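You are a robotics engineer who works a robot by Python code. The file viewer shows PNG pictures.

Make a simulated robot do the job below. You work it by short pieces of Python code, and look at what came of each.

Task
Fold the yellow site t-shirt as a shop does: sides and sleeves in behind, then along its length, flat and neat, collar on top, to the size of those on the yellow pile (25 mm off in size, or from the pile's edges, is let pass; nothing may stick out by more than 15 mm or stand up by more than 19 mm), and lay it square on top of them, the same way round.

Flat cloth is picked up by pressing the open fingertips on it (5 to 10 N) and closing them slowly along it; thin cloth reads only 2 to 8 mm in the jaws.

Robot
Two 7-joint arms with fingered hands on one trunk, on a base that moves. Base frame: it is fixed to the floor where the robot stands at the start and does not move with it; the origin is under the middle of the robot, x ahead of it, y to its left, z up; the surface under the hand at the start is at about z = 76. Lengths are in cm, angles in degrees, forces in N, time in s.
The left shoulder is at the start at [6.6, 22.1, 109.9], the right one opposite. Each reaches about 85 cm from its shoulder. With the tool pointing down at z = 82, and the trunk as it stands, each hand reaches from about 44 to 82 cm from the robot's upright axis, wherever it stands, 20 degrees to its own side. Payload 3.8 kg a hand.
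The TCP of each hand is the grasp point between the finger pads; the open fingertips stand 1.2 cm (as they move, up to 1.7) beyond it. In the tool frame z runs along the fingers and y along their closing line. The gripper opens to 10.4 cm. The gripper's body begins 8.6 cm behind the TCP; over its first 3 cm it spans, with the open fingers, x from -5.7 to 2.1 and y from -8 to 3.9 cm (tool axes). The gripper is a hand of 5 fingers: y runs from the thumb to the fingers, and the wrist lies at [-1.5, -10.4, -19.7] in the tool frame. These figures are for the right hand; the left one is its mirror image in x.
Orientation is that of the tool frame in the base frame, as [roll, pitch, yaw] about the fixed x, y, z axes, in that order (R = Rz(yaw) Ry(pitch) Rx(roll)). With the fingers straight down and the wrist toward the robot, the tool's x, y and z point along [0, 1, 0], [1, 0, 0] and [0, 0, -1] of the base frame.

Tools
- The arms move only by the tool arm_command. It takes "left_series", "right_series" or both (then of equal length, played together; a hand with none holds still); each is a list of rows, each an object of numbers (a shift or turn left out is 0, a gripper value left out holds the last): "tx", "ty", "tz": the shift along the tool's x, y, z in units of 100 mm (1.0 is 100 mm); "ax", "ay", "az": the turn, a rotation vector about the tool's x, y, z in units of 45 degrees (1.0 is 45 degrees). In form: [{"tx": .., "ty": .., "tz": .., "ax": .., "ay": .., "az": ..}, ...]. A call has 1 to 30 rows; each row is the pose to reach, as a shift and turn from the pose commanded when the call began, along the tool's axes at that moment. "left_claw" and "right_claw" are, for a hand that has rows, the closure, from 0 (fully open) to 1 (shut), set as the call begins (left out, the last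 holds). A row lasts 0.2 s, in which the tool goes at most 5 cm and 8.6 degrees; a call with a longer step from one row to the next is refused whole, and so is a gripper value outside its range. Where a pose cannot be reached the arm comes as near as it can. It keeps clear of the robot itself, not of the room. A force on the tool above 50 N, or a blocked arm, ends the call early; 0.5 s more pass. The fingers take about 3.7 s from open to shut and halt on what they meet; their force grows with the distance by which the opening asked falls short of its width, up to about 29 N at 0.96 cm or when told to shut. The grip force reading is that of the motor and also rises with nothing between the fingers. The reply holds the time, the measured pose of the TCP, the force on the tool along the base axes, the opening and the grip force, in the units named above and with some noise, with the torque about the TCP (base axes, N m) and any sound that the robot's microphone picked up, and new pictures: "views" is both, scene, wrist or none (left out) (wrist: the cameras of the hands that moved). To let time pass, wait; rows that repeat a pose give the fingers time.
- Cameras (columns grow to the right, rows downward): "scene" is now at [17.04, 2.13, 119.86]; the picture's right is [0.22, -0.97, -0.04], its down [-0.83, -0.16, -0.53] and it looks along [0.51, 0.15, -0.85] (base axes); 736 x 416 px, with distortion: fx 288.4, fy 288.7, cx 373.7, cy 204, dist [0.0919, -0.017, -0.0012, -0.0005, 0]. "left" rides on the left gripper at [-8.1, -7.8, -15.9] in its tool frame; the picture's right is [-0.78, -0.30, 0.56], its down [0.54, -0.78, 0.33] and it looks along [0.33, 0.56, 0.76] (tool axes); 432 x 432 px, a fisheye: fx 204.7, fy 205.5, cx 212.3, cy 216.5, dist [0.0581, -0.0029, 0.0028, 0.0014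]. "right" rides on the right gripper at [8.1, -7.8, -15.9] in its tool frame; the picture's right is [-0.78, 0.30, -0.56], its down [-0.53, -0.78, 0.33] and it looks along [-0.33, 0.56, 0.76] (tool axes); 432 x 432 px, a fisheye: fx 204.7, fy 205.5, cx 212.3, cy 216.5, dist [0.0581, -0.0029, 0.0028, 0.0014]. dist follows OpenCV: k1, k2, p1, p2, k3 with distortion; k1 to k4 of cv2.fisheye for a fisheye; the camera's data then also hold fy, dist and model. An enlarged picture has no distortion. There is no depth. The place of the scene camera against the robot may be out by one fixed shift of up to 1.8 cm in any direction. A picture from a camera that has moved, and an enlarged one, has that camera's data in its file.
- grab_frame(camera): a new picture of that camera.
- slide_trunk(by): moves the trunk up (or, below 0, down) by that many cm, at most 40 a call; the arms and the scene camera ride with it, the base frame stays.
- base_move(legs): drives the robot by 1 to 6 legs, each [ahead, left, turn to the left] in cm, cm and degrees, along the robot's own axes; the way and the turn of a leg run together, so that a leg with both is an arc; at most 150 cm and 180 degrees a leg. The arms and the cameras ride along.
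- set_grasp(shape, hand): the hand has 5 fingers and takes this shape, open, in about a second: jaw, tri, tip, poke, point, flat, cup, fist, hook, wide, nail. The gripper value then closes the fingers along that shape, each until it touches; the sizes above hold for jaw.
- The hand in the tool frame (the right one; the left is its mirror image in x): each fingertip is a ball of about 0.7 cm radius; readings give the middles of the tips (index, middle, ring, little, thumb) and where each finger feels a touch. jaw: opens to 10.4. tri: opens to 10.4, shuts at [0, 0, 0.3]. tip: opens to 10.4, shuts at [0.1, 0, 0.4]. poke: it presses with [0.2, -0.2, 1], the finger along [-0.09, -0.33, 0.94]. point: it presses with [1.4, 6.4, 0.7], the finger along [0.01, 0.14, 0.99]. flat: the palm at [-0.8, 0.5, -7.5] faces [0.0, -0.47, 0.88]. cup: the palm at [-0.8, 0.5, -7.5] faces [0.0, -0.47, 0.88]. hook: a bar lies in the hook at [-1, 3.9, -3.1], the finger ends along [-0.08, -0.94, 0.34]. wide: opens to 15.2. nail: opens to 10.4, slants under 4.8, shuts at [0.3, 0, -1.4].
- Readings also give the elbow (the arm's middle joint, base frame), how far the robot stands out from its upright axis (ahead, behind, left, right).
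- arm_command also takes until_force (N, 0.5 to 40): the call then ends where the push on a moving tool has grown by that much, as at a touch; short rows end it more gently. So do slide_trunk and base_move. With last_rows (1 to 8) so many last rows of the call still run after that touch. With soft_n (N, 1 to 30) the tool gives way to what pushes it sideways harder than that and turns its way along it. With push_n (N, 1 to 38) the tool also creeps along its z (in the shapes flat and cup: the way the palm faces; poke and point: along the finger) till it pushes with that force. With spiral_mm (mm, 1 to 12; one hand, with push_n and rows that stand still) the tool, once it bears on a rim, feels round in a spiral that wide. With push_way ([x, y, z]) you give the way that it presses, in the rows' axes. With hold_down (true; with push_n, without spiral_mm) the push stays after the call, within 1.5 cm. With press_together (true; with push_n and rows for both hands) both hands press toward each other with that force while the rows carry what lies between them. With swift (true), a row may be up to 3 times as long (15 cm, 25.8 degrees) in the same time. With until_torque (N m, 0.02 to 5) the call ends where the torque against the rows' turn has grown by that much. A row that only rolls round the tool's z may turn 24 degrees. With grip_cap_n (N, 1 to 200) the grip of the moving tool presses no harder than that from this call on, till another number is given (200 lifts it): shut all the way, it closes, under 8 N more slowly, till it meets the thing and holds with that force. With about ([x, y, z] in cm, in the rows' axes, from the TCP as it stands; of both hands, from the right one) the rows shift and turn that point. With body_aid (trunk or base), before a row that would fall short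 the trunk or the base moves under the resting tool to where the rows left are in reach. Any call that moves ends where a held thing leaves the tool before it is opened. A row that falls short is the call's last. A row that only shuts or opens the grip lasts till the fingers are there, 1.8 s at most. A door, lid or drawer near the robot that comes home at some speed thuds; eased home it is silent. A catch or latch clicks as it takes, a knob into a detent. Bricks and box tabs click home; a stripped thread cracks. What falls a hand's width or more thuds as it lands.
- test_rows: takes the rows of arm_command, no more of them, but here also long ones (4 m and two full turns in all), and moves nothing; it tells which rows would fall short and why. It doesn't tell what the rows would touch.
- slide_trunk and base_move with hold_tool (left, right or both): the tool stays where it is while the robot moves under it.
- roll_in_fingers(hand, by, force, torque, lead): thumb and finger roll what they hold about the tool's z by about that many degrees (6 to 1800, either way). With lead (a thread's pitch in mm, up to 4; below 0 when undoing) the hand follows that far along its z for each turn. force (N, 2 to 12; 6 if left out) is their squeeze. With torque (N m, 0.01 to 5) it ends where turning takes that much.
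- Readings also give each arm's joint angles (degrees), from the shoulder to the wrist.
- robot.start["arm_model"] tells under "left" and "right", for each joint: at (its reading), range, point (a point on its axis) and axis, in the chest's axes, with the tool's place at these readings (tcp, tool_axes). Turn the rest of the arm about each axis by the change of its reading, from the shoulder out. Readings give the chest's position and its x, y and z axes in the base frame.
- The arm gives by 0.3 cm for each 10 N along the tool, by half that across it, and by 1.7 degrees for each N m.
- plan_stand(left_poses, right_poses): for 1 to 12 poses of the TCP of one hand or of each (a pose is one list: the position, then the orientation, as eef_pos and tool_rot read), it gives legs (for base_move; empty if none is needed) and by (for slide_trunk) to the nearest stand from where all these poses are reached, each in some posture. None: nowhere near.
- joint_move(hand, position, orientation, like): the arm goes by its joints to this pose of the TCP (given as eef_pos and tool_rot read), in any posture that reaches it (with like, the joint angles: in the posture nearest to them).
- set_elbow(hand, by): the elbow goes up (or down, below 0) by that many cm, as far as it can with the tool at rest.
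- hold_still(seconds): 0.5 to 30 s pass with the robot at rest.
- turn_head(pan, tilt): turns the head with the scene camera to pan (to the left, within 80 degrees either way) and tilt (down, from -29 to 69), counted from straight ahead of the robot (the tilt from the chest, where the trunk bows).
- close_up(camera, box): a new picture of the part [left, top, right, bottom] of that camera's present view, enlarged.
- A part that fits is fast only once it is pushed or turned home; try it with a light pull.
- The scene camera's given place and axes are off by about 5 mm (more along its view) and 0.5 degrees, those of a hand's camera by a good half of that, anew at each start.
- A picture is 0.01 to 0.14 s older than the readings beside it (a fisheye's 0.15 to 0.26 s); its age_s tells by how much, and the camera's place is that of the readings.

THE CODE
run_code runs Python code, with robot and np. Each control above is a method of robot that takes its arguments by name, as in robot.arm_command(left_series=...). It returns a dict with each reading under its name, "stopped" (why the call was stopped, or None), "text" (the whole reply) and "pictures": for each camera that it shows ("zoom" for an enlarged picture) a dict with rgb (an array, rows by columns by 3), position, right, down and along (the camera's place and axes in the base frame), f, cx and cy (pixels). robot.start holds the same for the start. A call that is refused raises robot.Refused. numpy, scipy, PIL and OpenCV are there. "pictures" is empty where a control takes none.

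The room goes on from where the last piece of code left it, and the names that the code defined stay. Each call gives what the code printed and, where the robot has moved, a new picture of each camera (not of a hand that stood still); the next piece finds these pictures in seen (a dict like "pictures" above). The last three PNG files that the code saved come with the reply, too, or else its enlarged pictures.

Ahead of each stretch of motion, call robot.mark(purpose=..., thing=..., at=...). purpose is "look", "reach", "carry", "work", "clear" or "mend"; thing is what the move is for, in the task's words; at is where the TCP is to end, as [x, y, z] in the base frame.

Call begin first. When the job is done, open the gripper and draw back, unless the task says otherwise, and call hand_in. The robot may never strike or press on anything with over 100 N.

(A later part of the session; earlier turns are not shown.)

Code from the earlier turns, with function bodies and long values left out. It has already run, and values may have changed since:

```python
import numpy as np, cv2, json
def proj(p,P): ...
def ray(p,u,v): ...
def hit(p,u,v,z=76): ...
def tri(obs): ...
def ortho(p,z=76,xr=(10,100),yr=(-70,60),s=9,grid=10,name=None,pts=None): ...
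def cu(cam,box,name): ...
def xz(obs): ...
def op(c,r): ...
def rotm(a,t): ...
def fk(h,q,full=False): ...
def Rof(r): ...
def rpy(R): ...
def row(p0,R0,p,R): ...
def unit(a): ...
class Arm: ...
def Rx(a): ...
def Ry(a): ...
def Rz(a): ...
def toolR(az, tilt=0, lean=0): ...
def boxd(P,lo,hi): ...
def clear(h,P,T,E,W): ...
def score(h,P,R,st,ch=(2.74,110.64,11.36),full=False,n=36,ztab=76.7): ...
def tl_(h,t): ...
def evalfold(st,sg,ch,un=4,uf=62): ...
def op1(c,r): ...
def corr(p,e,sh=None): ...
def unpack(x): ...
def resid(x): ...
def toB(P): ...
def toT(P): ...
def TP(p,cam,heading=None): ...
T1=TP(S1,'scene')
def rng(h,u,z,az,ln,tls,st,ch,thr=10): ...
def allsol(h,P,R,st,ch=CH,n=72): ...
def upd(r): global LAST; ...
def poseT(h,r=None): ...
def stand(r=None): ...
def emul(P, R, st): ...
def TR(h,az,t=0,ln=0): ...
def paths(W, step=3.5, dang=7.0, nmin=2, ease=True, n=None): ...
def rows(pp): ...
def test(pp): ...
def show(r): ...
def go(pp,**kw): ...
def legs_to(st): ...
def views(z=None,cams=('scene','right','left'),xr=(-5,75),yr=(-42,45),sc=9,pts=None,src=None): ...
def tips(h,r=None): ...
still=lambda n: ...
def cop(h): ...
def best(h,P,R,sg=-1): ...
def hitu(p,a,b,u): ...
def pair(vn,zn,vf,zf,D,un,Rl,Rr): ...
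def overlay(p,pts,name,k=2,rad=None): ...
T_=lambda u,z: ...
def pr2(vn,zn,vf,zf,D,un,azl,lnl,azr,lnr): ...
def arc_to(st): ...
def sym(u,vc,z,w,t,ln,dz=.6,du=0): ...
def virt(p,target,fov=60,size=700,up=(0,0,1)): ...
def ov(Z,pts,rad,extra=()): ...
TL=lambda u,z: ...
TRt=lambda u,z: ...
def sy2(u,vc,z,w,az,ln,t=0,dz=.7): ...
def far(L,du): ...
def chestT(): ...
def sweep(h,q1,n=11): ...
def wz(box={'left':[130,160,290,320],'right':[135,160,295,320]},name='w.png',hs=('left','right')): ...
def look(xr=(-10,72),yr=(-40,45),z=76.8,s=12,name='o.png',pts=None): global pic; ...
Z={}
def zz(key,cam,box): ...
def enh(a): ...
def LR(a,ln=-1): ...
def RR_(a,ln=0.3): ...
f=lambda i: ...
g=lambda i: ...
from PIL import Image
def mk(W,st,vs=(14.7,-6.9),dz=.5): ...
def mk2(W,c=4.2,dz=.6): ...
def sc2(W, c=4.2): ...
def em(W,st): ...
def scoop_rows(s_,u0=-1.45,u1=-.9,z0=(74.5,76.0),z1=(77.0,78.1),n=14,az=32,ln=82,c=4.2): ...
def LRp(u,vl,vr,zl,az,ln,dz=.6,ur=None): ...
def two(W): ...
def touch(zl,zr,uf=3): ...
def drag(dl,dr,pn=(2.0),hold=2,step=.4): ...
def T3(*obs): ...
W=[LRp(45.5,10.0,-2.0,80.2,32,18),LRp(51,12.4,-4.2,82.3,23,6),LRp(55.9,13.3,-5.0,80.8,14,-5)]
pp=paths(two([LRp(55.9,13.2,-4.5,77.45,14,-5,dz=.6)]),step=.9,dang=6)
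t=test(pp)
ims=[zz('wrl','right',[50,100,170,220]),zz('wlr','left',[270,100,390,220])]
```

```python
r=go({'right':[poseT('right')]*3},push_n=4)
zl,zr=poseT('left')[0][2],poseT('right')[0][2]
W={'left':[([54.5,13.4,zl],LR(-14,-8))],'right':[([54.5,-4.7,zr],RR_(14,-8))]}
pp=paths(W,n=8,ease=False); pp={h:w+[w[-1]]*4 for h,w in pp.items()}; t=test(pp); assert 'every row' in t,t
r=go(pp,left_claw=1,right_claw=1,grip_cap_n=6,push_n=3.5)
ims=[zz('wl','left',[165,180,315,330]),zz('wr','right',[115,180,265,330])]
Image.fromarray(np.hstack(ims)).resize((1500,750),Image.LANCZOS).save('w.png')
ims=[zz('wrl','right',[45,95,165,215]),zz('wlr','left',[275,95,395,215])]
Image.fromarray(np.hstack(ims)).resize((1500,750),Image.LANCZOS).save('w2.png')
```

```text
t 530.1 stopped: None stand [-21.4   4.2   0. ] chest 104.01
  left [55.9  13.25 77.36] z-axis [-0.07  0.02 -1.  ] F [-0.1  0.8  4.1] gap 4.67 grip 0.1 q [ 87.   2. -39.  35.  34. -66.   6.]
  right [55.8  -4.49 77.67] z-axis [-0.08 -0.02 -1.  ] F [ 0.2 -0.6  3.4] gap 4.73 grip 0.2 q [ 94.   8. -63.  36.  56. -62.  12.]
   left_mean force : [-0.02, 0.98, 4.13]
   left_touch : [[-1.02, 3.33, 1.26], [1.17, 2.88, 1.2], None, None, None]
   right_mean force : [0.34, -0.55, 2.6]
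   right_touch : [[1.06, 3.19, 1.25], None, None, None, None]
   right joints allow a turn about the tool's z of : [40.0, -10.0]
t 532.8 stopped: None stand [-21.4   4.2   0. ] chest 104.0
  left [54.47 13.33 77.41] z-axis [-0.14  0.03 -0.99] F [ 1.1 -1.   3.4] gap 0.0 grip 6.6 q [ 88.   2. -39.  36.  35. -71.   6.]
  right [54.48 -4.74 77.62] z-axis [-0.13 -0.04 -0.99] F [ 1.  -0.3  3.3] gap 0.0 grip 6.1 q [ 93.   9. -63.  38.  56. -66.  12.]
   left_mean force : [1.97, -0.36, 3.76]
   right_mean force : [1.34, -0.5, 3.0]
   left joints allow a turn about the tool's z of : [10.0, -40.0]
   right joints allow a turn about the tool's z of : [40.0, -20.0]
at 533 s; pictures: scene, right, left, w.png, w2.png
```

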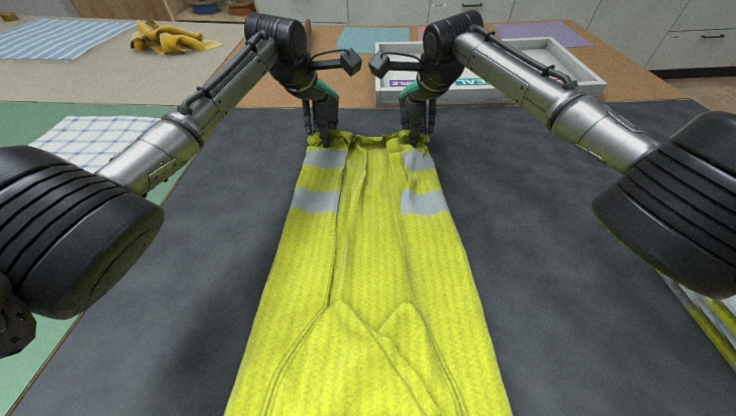

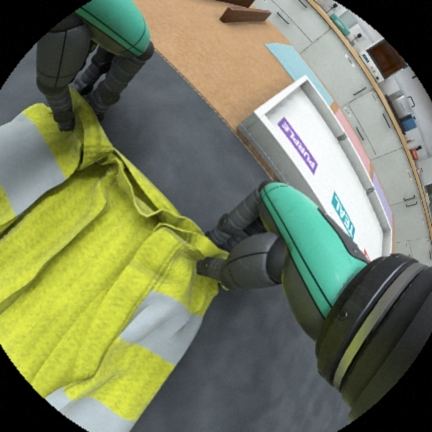

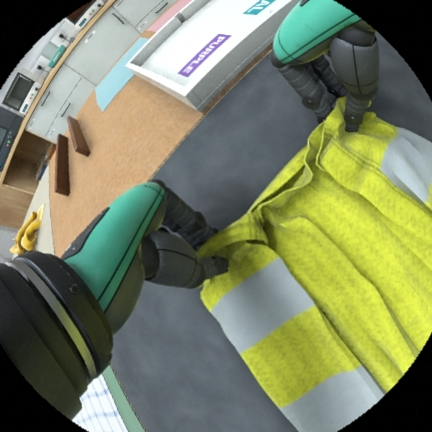

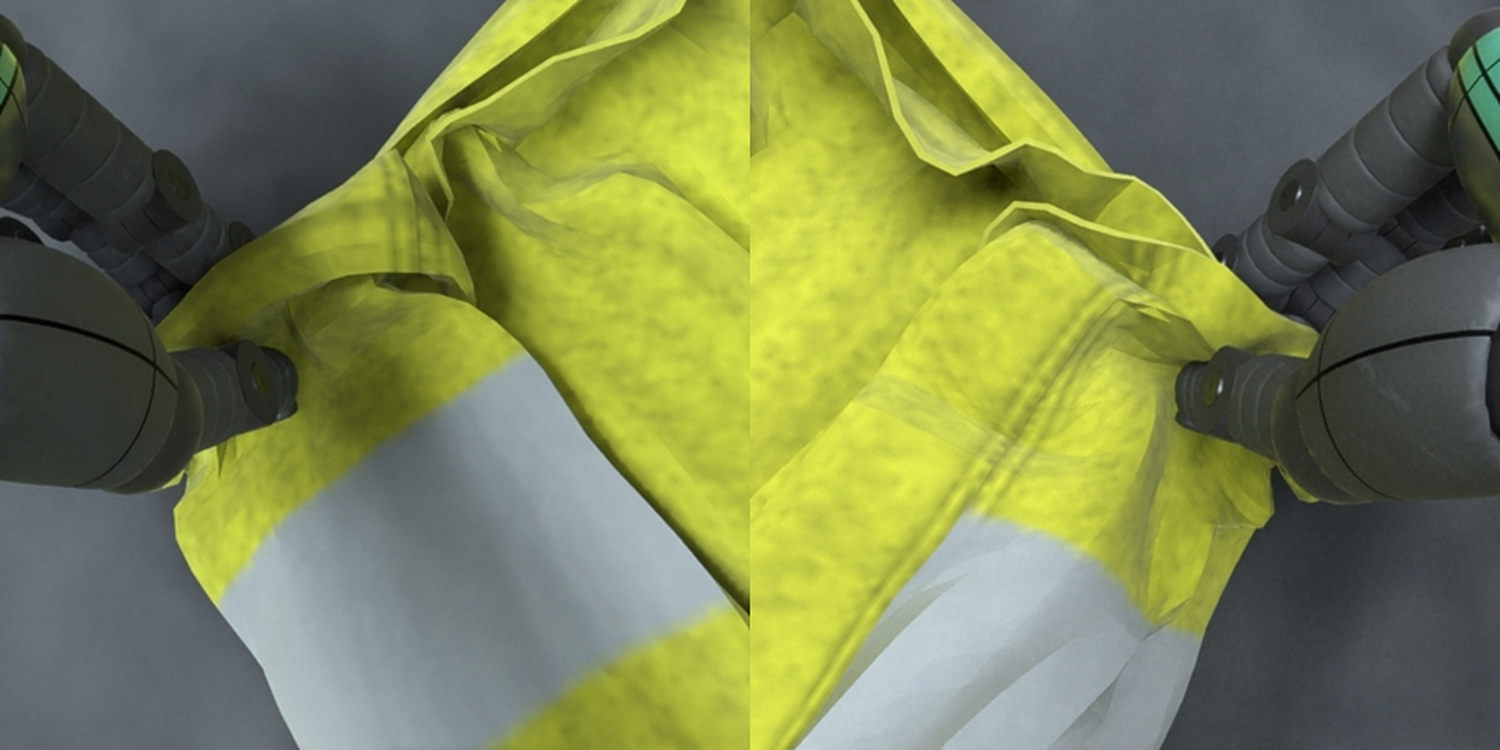

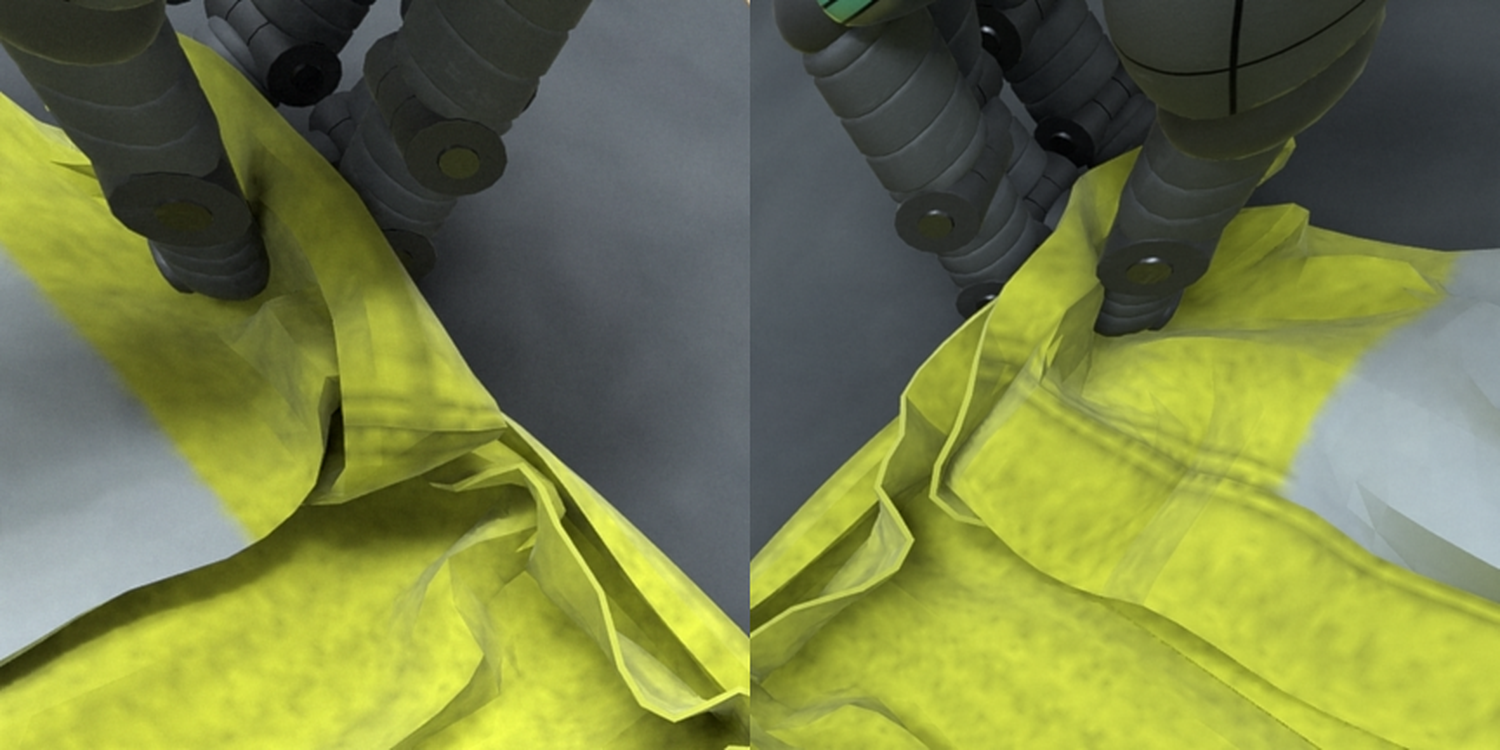

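```python
W=[LRp(54.4,13.4,-4.8,79.2,14,-5,dz=.4),LRp(52.7,13.6,-5.0,83.3,16,8,dz=.5)]
pp=paths(two(W),step=1.2,dang=4); t=test(pp); assert 'every row' in t,t
robot.mark(purpose='work',thing='yellow site t-shirt',at=toB([-2.5,4.2,79]).tolist())
r=go(pp,grip_cap_n=10)
ims=[zz('wl','left',[155,170,345,360]),zz('wr','right',[85,170,275,360])]
Image.fromarray(np.hstack(ims)).resize((1500,750),Image.LANCZOS).save('w.png')
ims=[zz('wrl','right',[35,95,165,225]),zz('wlr','left',[275,95,405,225])]
Image.fromarray(np.hstack(ims)).resize((1500,750),Image.LANCZOS).save('w2.png')
a=zz('a','scene',[270,85,470,198]); Image.fromarray(a).resize((1472,832),Image.LANCZOS).save('a.png')
```

```text
t 535.1 stopped: None stand [-21.4   4.2   0. ] chest 104.0
  left [52.72 13.59 83.1 ] z-axis [ 0.13 -0.03 -0.99] F [ 1.1 -0.5 -0.9] gap 0.0 grip 9.8 q [ 74.  15. -36.  73.  31. -72.  14.]
  right [52.78 -4.98 83.62] z-axis [ 0.12  0.04 -0.99] F [ 0.1 -0.1  0.3] gap 0.0 grip 10.3 q [ 88.  26. -61.  73.  49. -63.  26.]
   left joints allow a turn about the tool's z of : [60.0, -90.0]
   right joints allow a turn about the tool's z of : [90.0, -60.0]
at 536 s; pictures: scene, right, left, w.png, w2.png, a.png
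```

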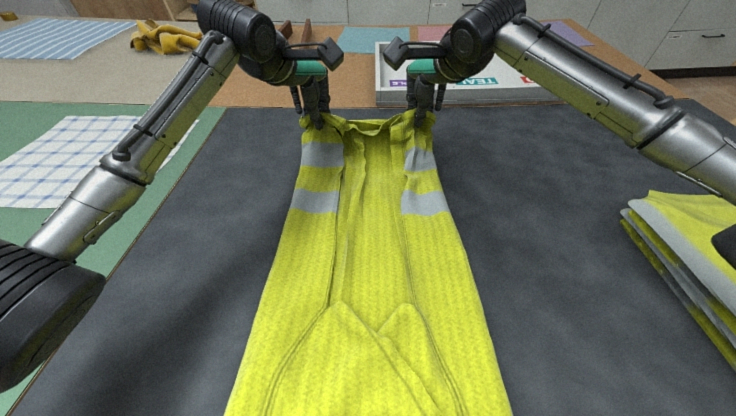

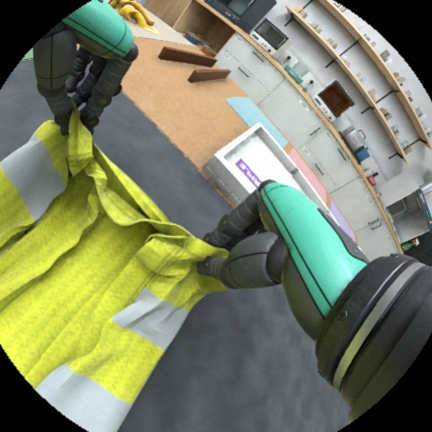

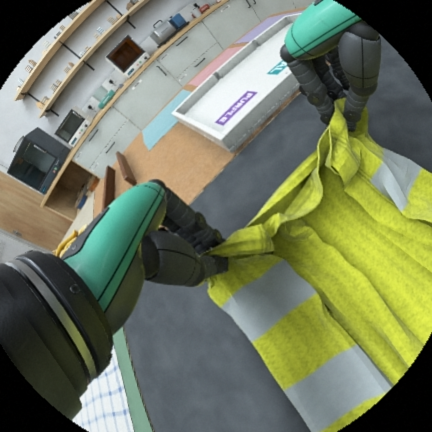

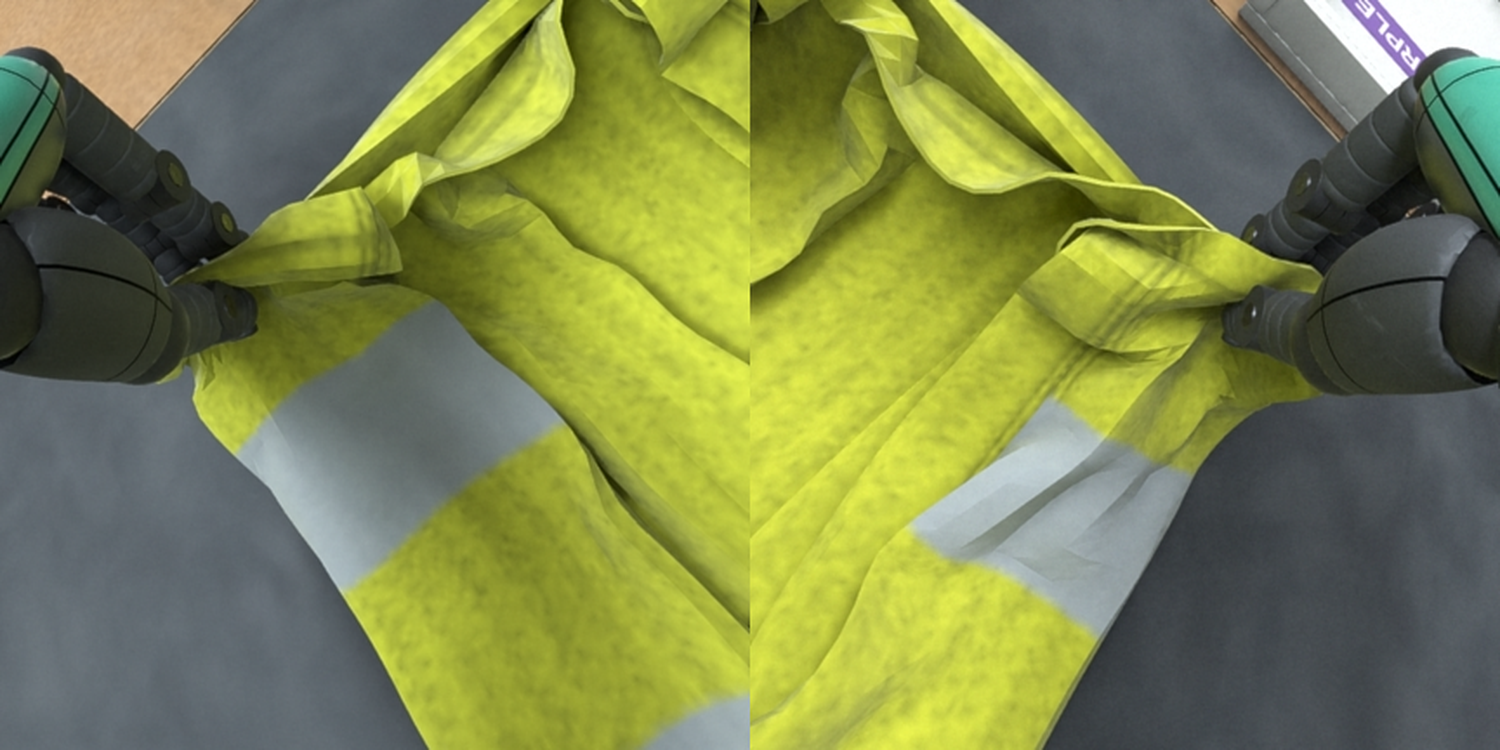

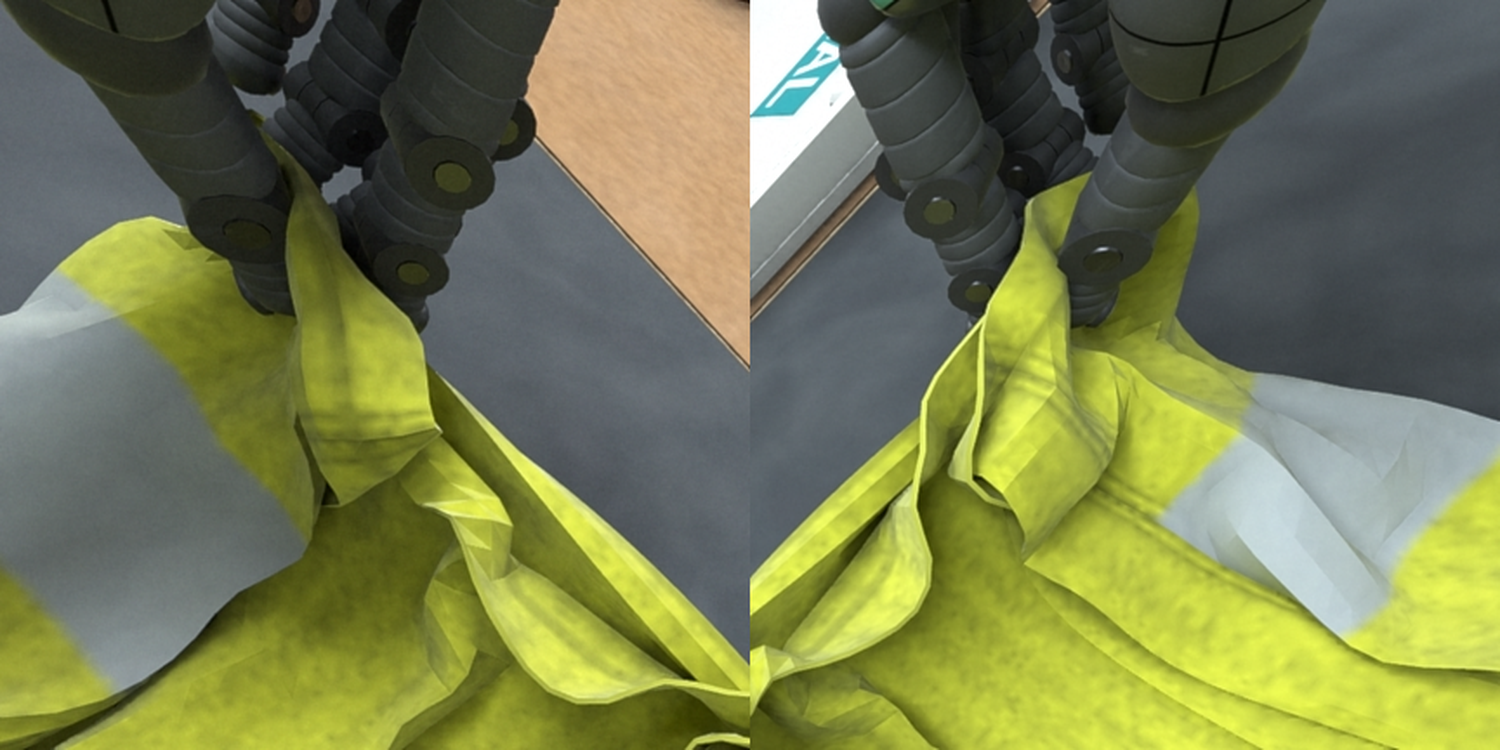

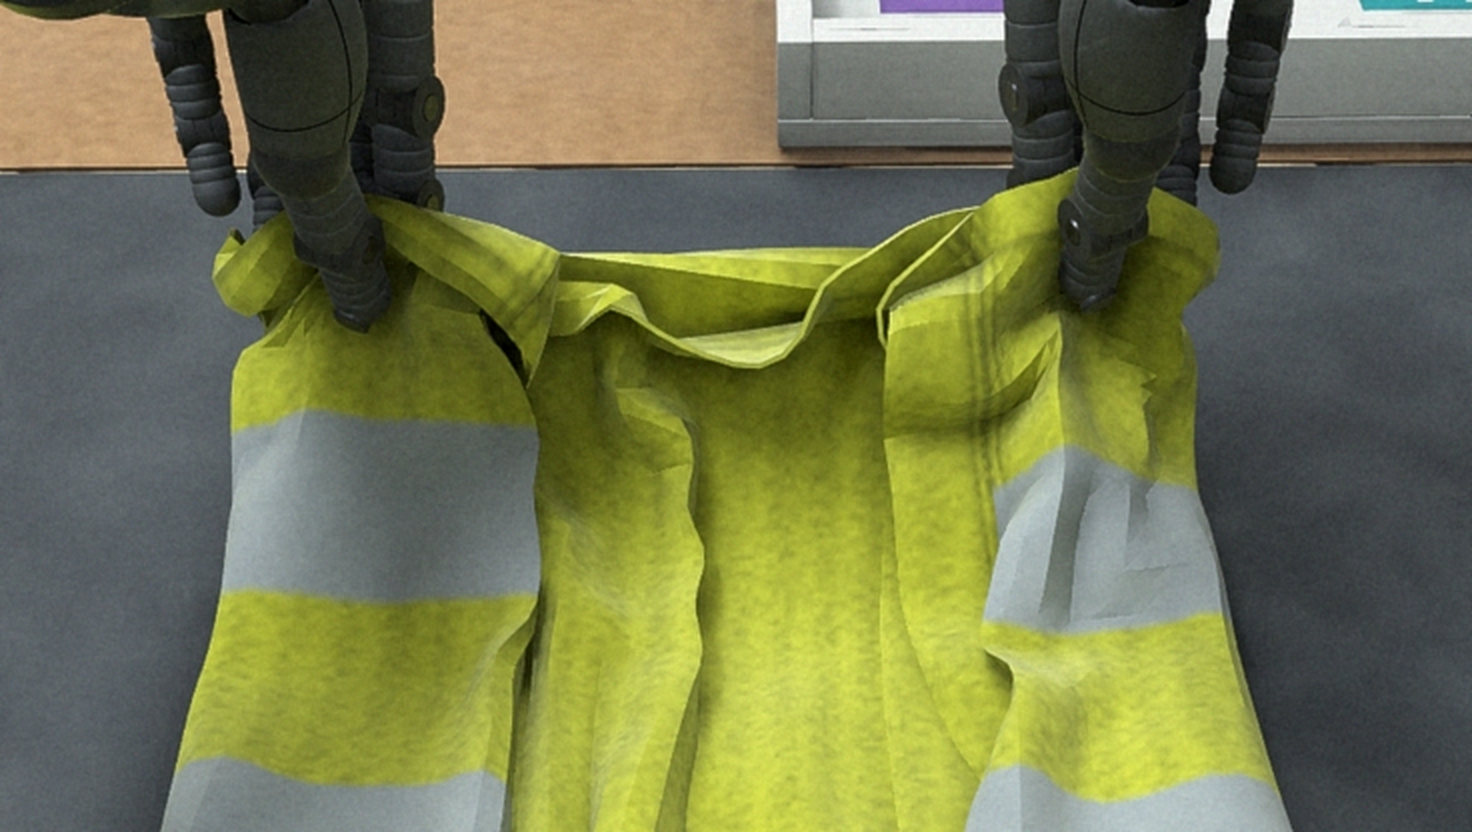

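```python
W=[LRp(48,13.7,-5.1,88.5,19,22,dz=.5),LRp(41,13.7,-5.2,93.3,22,36,dz=.5)]
pp=paths(two(W),step=2.2,dang=5); t=test(pp); assert 'every row' in t,t
r=go(pp)
r=upd(robot.slide_trunk(by=6)); show(r)
a=robot.grab_frame(camera='scene')['pictures']['scene']['rgb']; Image.fromarray(a).resize((1472,832),Image.LANCZOS).save('s.png')
look(xr=(5,45),yr=(-16,24),z=77.2,s=24)
```

```text
t 538.2 stopped: None stand [-21.4   4.2   0. ] chest 104.04
  left [41.03 13.75 93.24] z-axis [ 0.55 -0.22 -0.81] F [ 1.3 -0.4 -1.1] gap 0.0 grip 9.6 q [ 51.  33. -26. 122.  26. -62.  24.]
  right [40.97 -5.25 93.77] z-axis [ 0.55  0.22 -0.8 ] F [0.  0.  0.3] gap 0.0 grip 10.1 q [ 73.  54. -52. 122.  29. -51.  49.]
   left joints allow a turn about the tool's z of : [210.0, -110.0]
   right joints allow a turn about the tool's z of : [80.0, -210.0]
t 539.7 stopped: None stand [-21.4   4.2   0. ] chest 110.82
  left [41.11 13.74 99.05] z-axis [ 0.54 -0.22 -0.81] F [ 1.  -0.5 -1. ] gap 0.0 grip 10.3 q [ 45.  28. -24. 116.  25. -60.  19.]
  right [41.06 -5.28 99.56] z-axis [ 0.55  0.22 -0.81] F [-0.2  0.1  0. ] gap 0.0 grip 10.1 q [ 52.  40. -34. 116.  29. -55.  30.]
at 540 s; pictures: scene, right, left, s.png, o.png
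```

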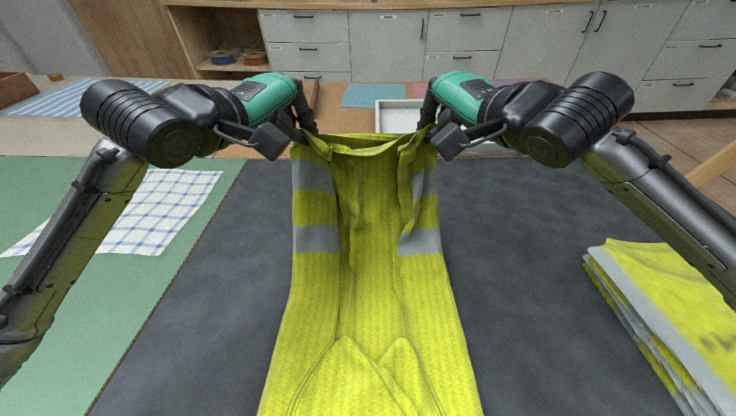

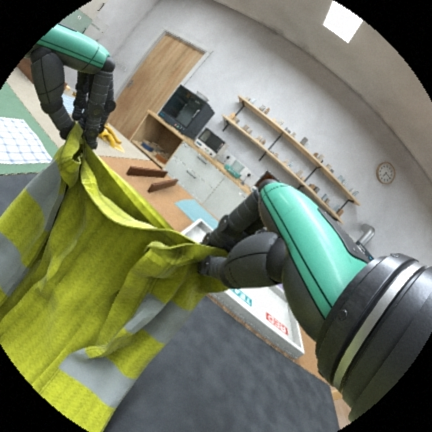

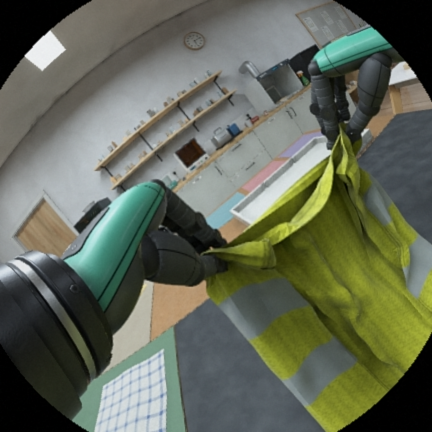

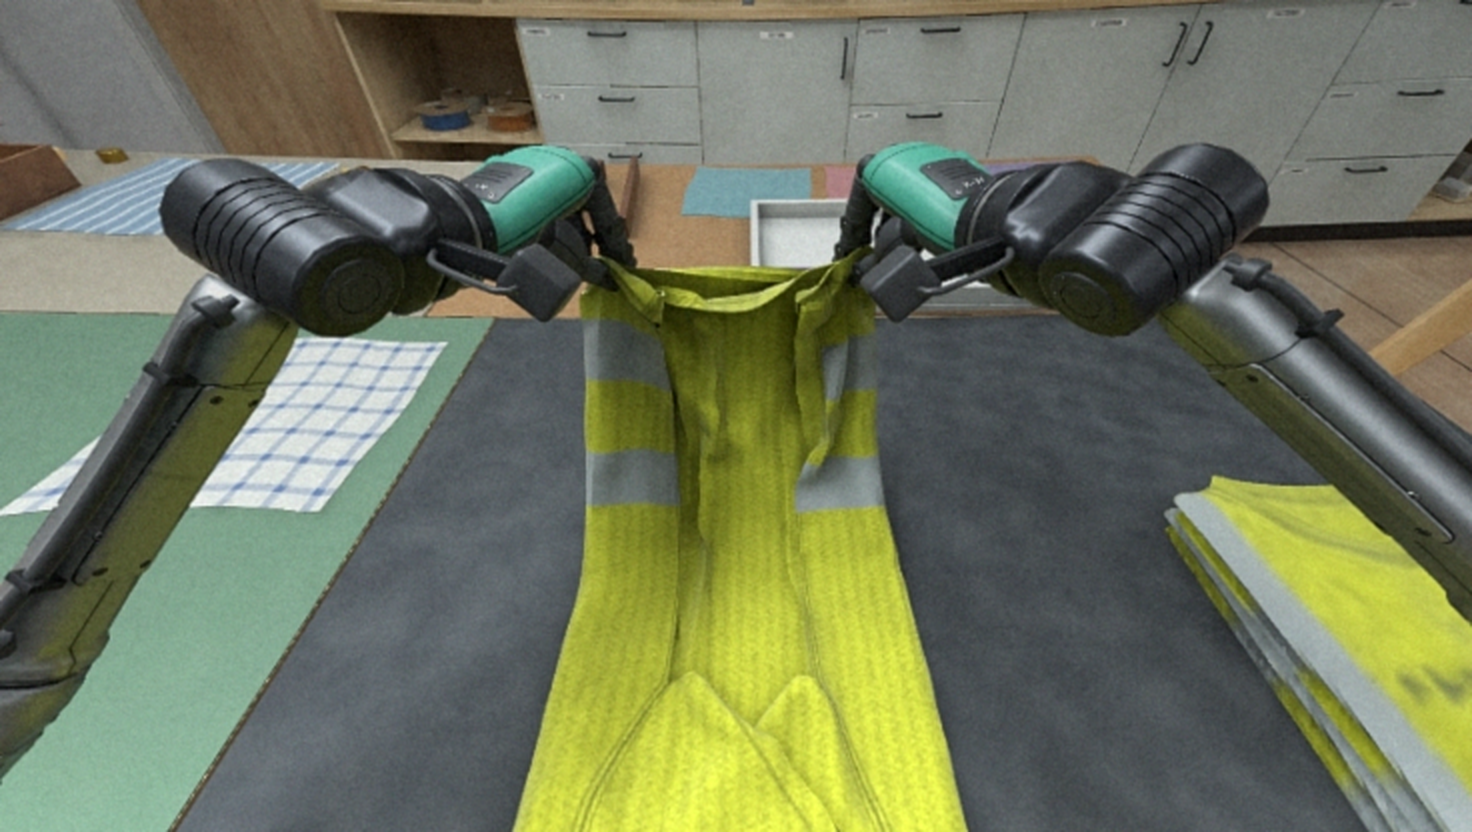

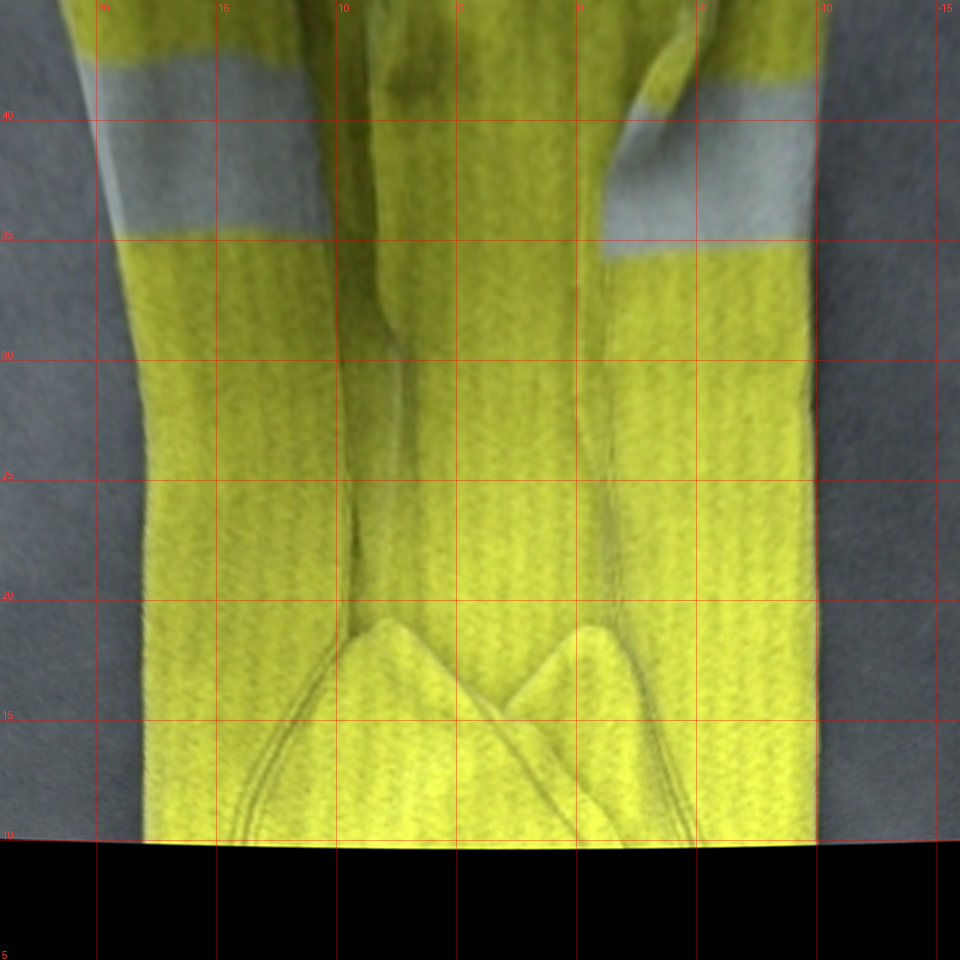

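```python
r=upd(robot.base_move(legs=arc_to((-41.8,3.9,0.)))); show(r)
W=[(12,95.5,19.1,26,52),(4,88,19.1,30,62),(0.2,82.5,19.1,31,66)]
pp=paths(mk2(W,c=3.95,dz=.6),step=2.2,dang=6); t=test(pp); print(len(pp['left']),t); assert 'every row' in t
r=go(pp)
look(xr=(-12,40),yr=(-20,26),z=78,s=20); wz(box={'left':[150,170,370,390],'right':[60,170,280,390]})
```

```text
t 542.3 stopped: None stand [-41.9   4.   -0.3] chest 110.8
  left [20.65 12.85 99.35] z-axis [ 0.54 -0.22 -0.81] F [ 1.  -0.6 -0.9] gap 0.0 grip 9.9 q [ 45.  28. -24. 116.  25. -60.  19.]
  right [20.45 -6.1  99.88] z-axis [ 0.55  0.22 -0.8 ] F [-0.4 -0.1  0.5] gap 0.0 grip 9.9 q [ 52.  40. -34. 116.  28. -55.  30.]
15 every row is in reach
t 546.7 stopped: None stand [-41.8   4.   -0.3] chest 110.81
  left [ 0.28 13.5  82.41] z-axis [ 0.78 -0.47 -0.41] F [ 1.4 -0.2 -0.7] gap 0.0 grip 10.3 q [-24.  30. -13. 126.   4.  20.  12.]
  right [ 0.29 -5.53 83.1 ] z-axis [ 0.78  0.47 -0.41] F [-0.   0.1  0. ] gap 0.0 grip 10.3 q [-25.  24. -10. 127. -17.  19.  31.]
   left joints allow a turn about the tool's z of : [260.0, -50.0]
   right joints allow a turn about the tool's z of : [40.0, -210.0]
at 547 s; pictures: scene, right, left, o.png, w.png
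```

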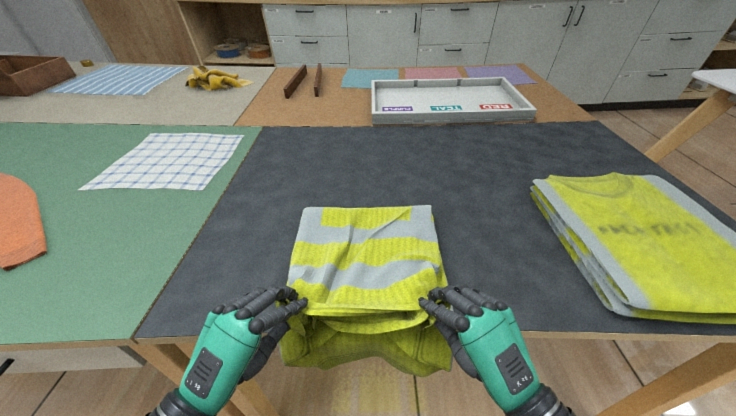

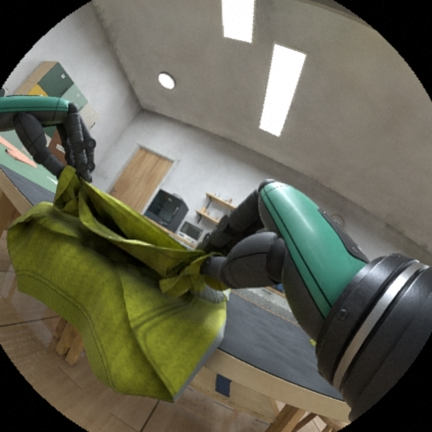

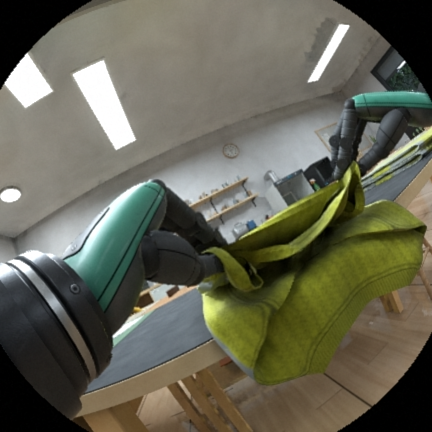

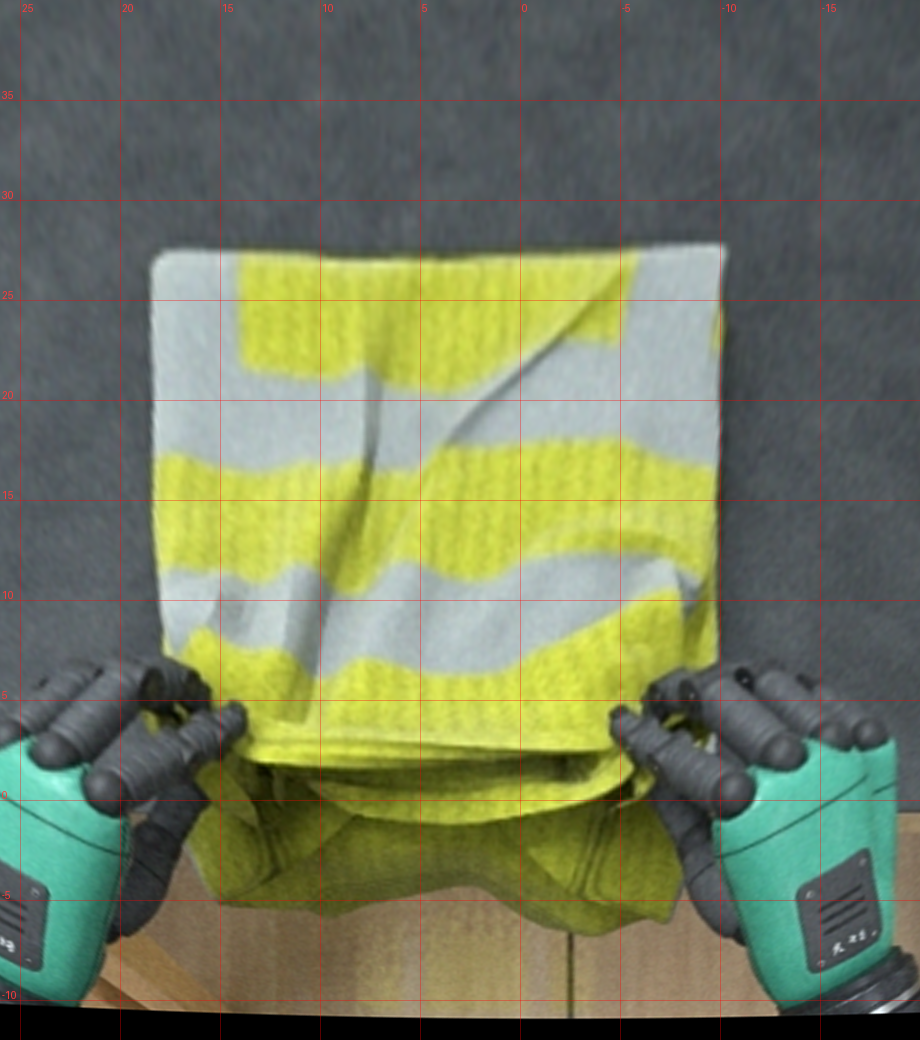

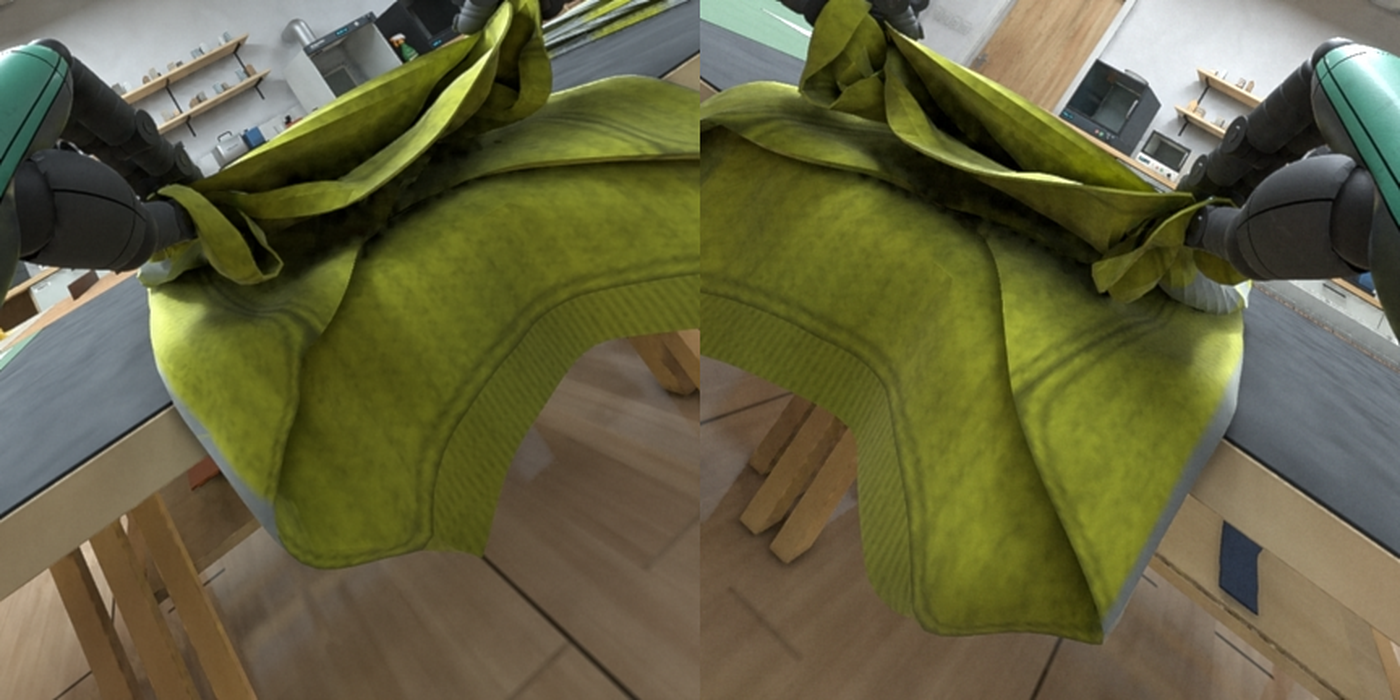

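```python
W=[(-1.8,80.4,19.2,32,70),(-3.2,78.6,19.3,33,75)]
pp=paths(mk2(W,c=3.95,dz=.6),step=1.0,dang=4); t=test(pp); print(len(pp['left']),t); assert 'every row' in t
r=go(pp)
look(xr=(-12,34),yr=(-18,26),z=78,s=22); wz(box={'left':[150,170,370,390],'right':[60,170,280,390]})
```

```text
8 every row is in reach
t 548.9 stopped: None stand [-41.8   4.   -0.3] chest 110.78
  left [-3.16 13.55 78.67] z-axis [ 0.81 -0.52 -0.26] F [ 1.7 -0.5 -0.5] gap 0.0 grip 9.9 q [-25.  28. -16. 114.   2.  41.  10.]
  right [-3.2  -5.73 79.13] z-axis [ 0.81  0.53 -0.26] F [0.1 0.  1.1] gap 0.0 grip 9.9 q [-27.  17.  -8. 114. -18.  42.  27.]
   left joints allow a turn about the tool's z of : [120.0, -60.0]
   right joints allow a turn about the tool's z of : [60.0, -160.0]
at 549 s; pictures: scene, right, left, o.png, w.png
```

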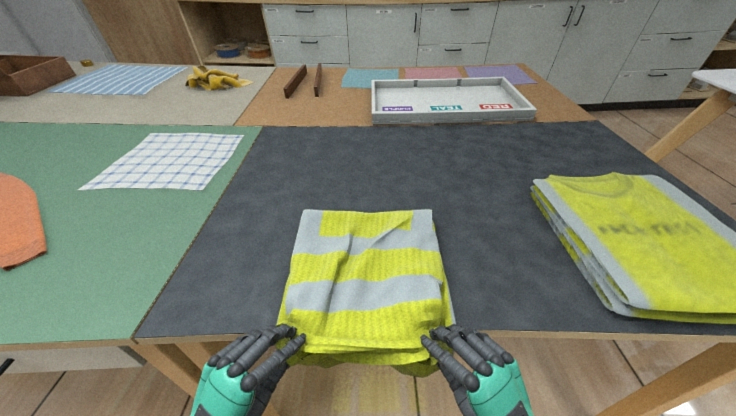

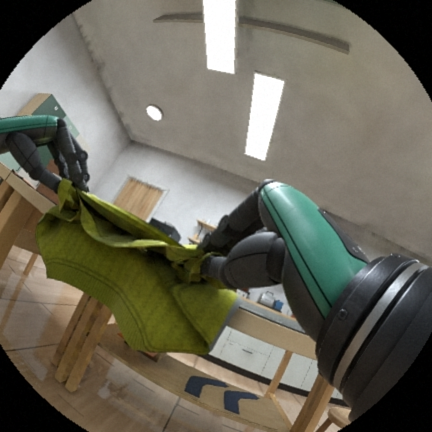

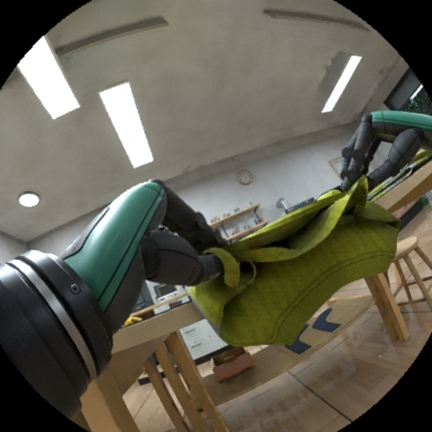

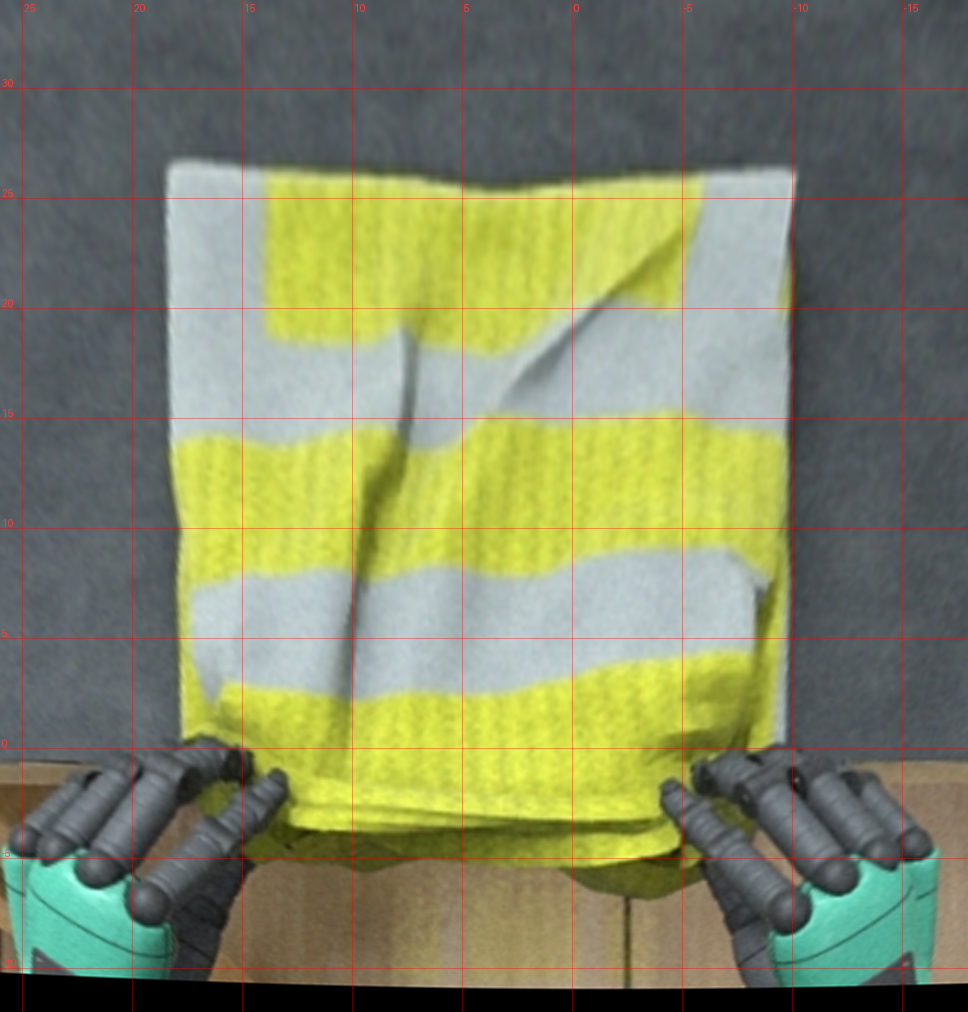

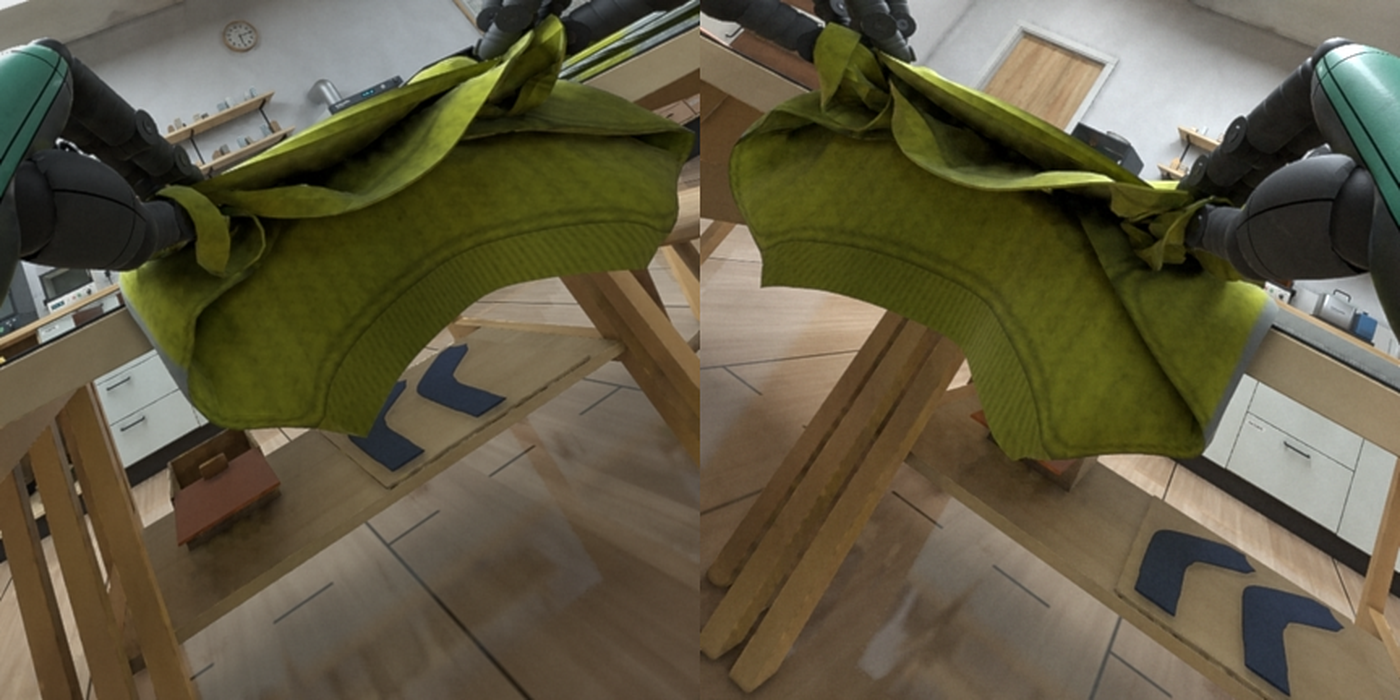

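```python
def Rth(h,az0,th,ln=82,yaw=0):
    sg=-1 if h=='left' else 1
    return Rz(sg*yaw)@Ry(th)@TR(h,sg*az0,0,ln)
print(Rth('left',32,0)[:,2].round(2),Rth('left',32,90)[:,2].round(2),Rth('left',32,140)[:,2].round(2),Rth('left',32,140)[:,1].round(2))
for az0 in (32,45,60):
  print('az0',az0)
  for su in (-42,-32,-22):
    st=(su,0,0); o=[]
    for u,z,th in [(4.5,108,60),(4.5,108,80),(4.5,108,100),(14,102,90),(14,102,110),(22,95,110),(22,95,130),(30.5,83.5,110),(30.5,83.5,130),(30.5,83.5,145),(30.5,83.5,160)]:
        o.append('%4.0f'%score('left',[u,11.3,z],Rth('left',az0,th),st))
    print(su,' '.join(o))
```

```text
[ 0.84 -0.52 -0.14] [-0.14 -0.52 -0.84] [-0.73 -0.52 -0.43] [ 0.55 -0.07 -0.83]
az0 32
-42    3   16   30   40   43   45  -50  -50  -50  -50  -50
-32  -50   -3   11   17   32   49   37   51   12  -50  -50
-22  -50  -50   -5   -3   10   24   38   46   43   32   18
az0 45
-42    5   15   27   39   48   50   22  -50  -50  -50  -50
-32  -50   -4    7   16   28   46   43   52   25  -50  -50
-22  -50  -50  -50   -4    7   22   35   46   47   38   29
az0 60
-42   10   15   23   39   49   50   37  -50  -50  -50  -50
-32  -50   -4    3   16   24   43   51   52   36   14  -50
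-22  -50  -50  -50   -4    4   20   29   46   52   47   42
at 549 s; pictures: none, as the robot has not moved
```

```python
Image.fromarray(T1['rgb']).resize((1472,832),Image.LANCZOS).save('a.png')
pl=TP(robot.grab_frame(camera='left')['pictures']['left'],'left'); pr=TP(robot.grab_frame(camera='right')['pictures']['right'],'right')
Image.fromarray(np.hstack([pl['rgb'],pr['rgb']])).resize((1728,864),Image.LANCZOS).save('w.png')
ortho(pl,z=0,xr=(-60,90),yr=(-140,20),s=6,grid=10,name='b.png')
print([k for k in robot.start.keys()]); print(robot.start.get('stands out'))
```

```text
['stopped', 'text', 'time_s', 'left_eef_pos', 'left_tool_rot', 'left_wrist_force', 'left_wrist_torque', 'left_finger_gap', 'left_grasp_force', 'left_shape', 'left_fingertips', 'left_joint angles', 'left_elbow', 'right_eef_pos', 'right_tool_rot', 'right_wrist_force', 'right_wrist_torque', 'right_finger_gap', 'right_grasp_force', 'right_shape', 'right_fingertips', 'right_joint angles', 'right_elbow', 'trunk travel left (down, up)', 'robot x, y, heading', 'stands out', 'chest position', 'chest axes', 'head pan, tilt', 'pictures', 'arm_model']
[58.0, 34.0, 58.0, 48.0]
at 549 s; pictures: a.png, w.png, b.png
```

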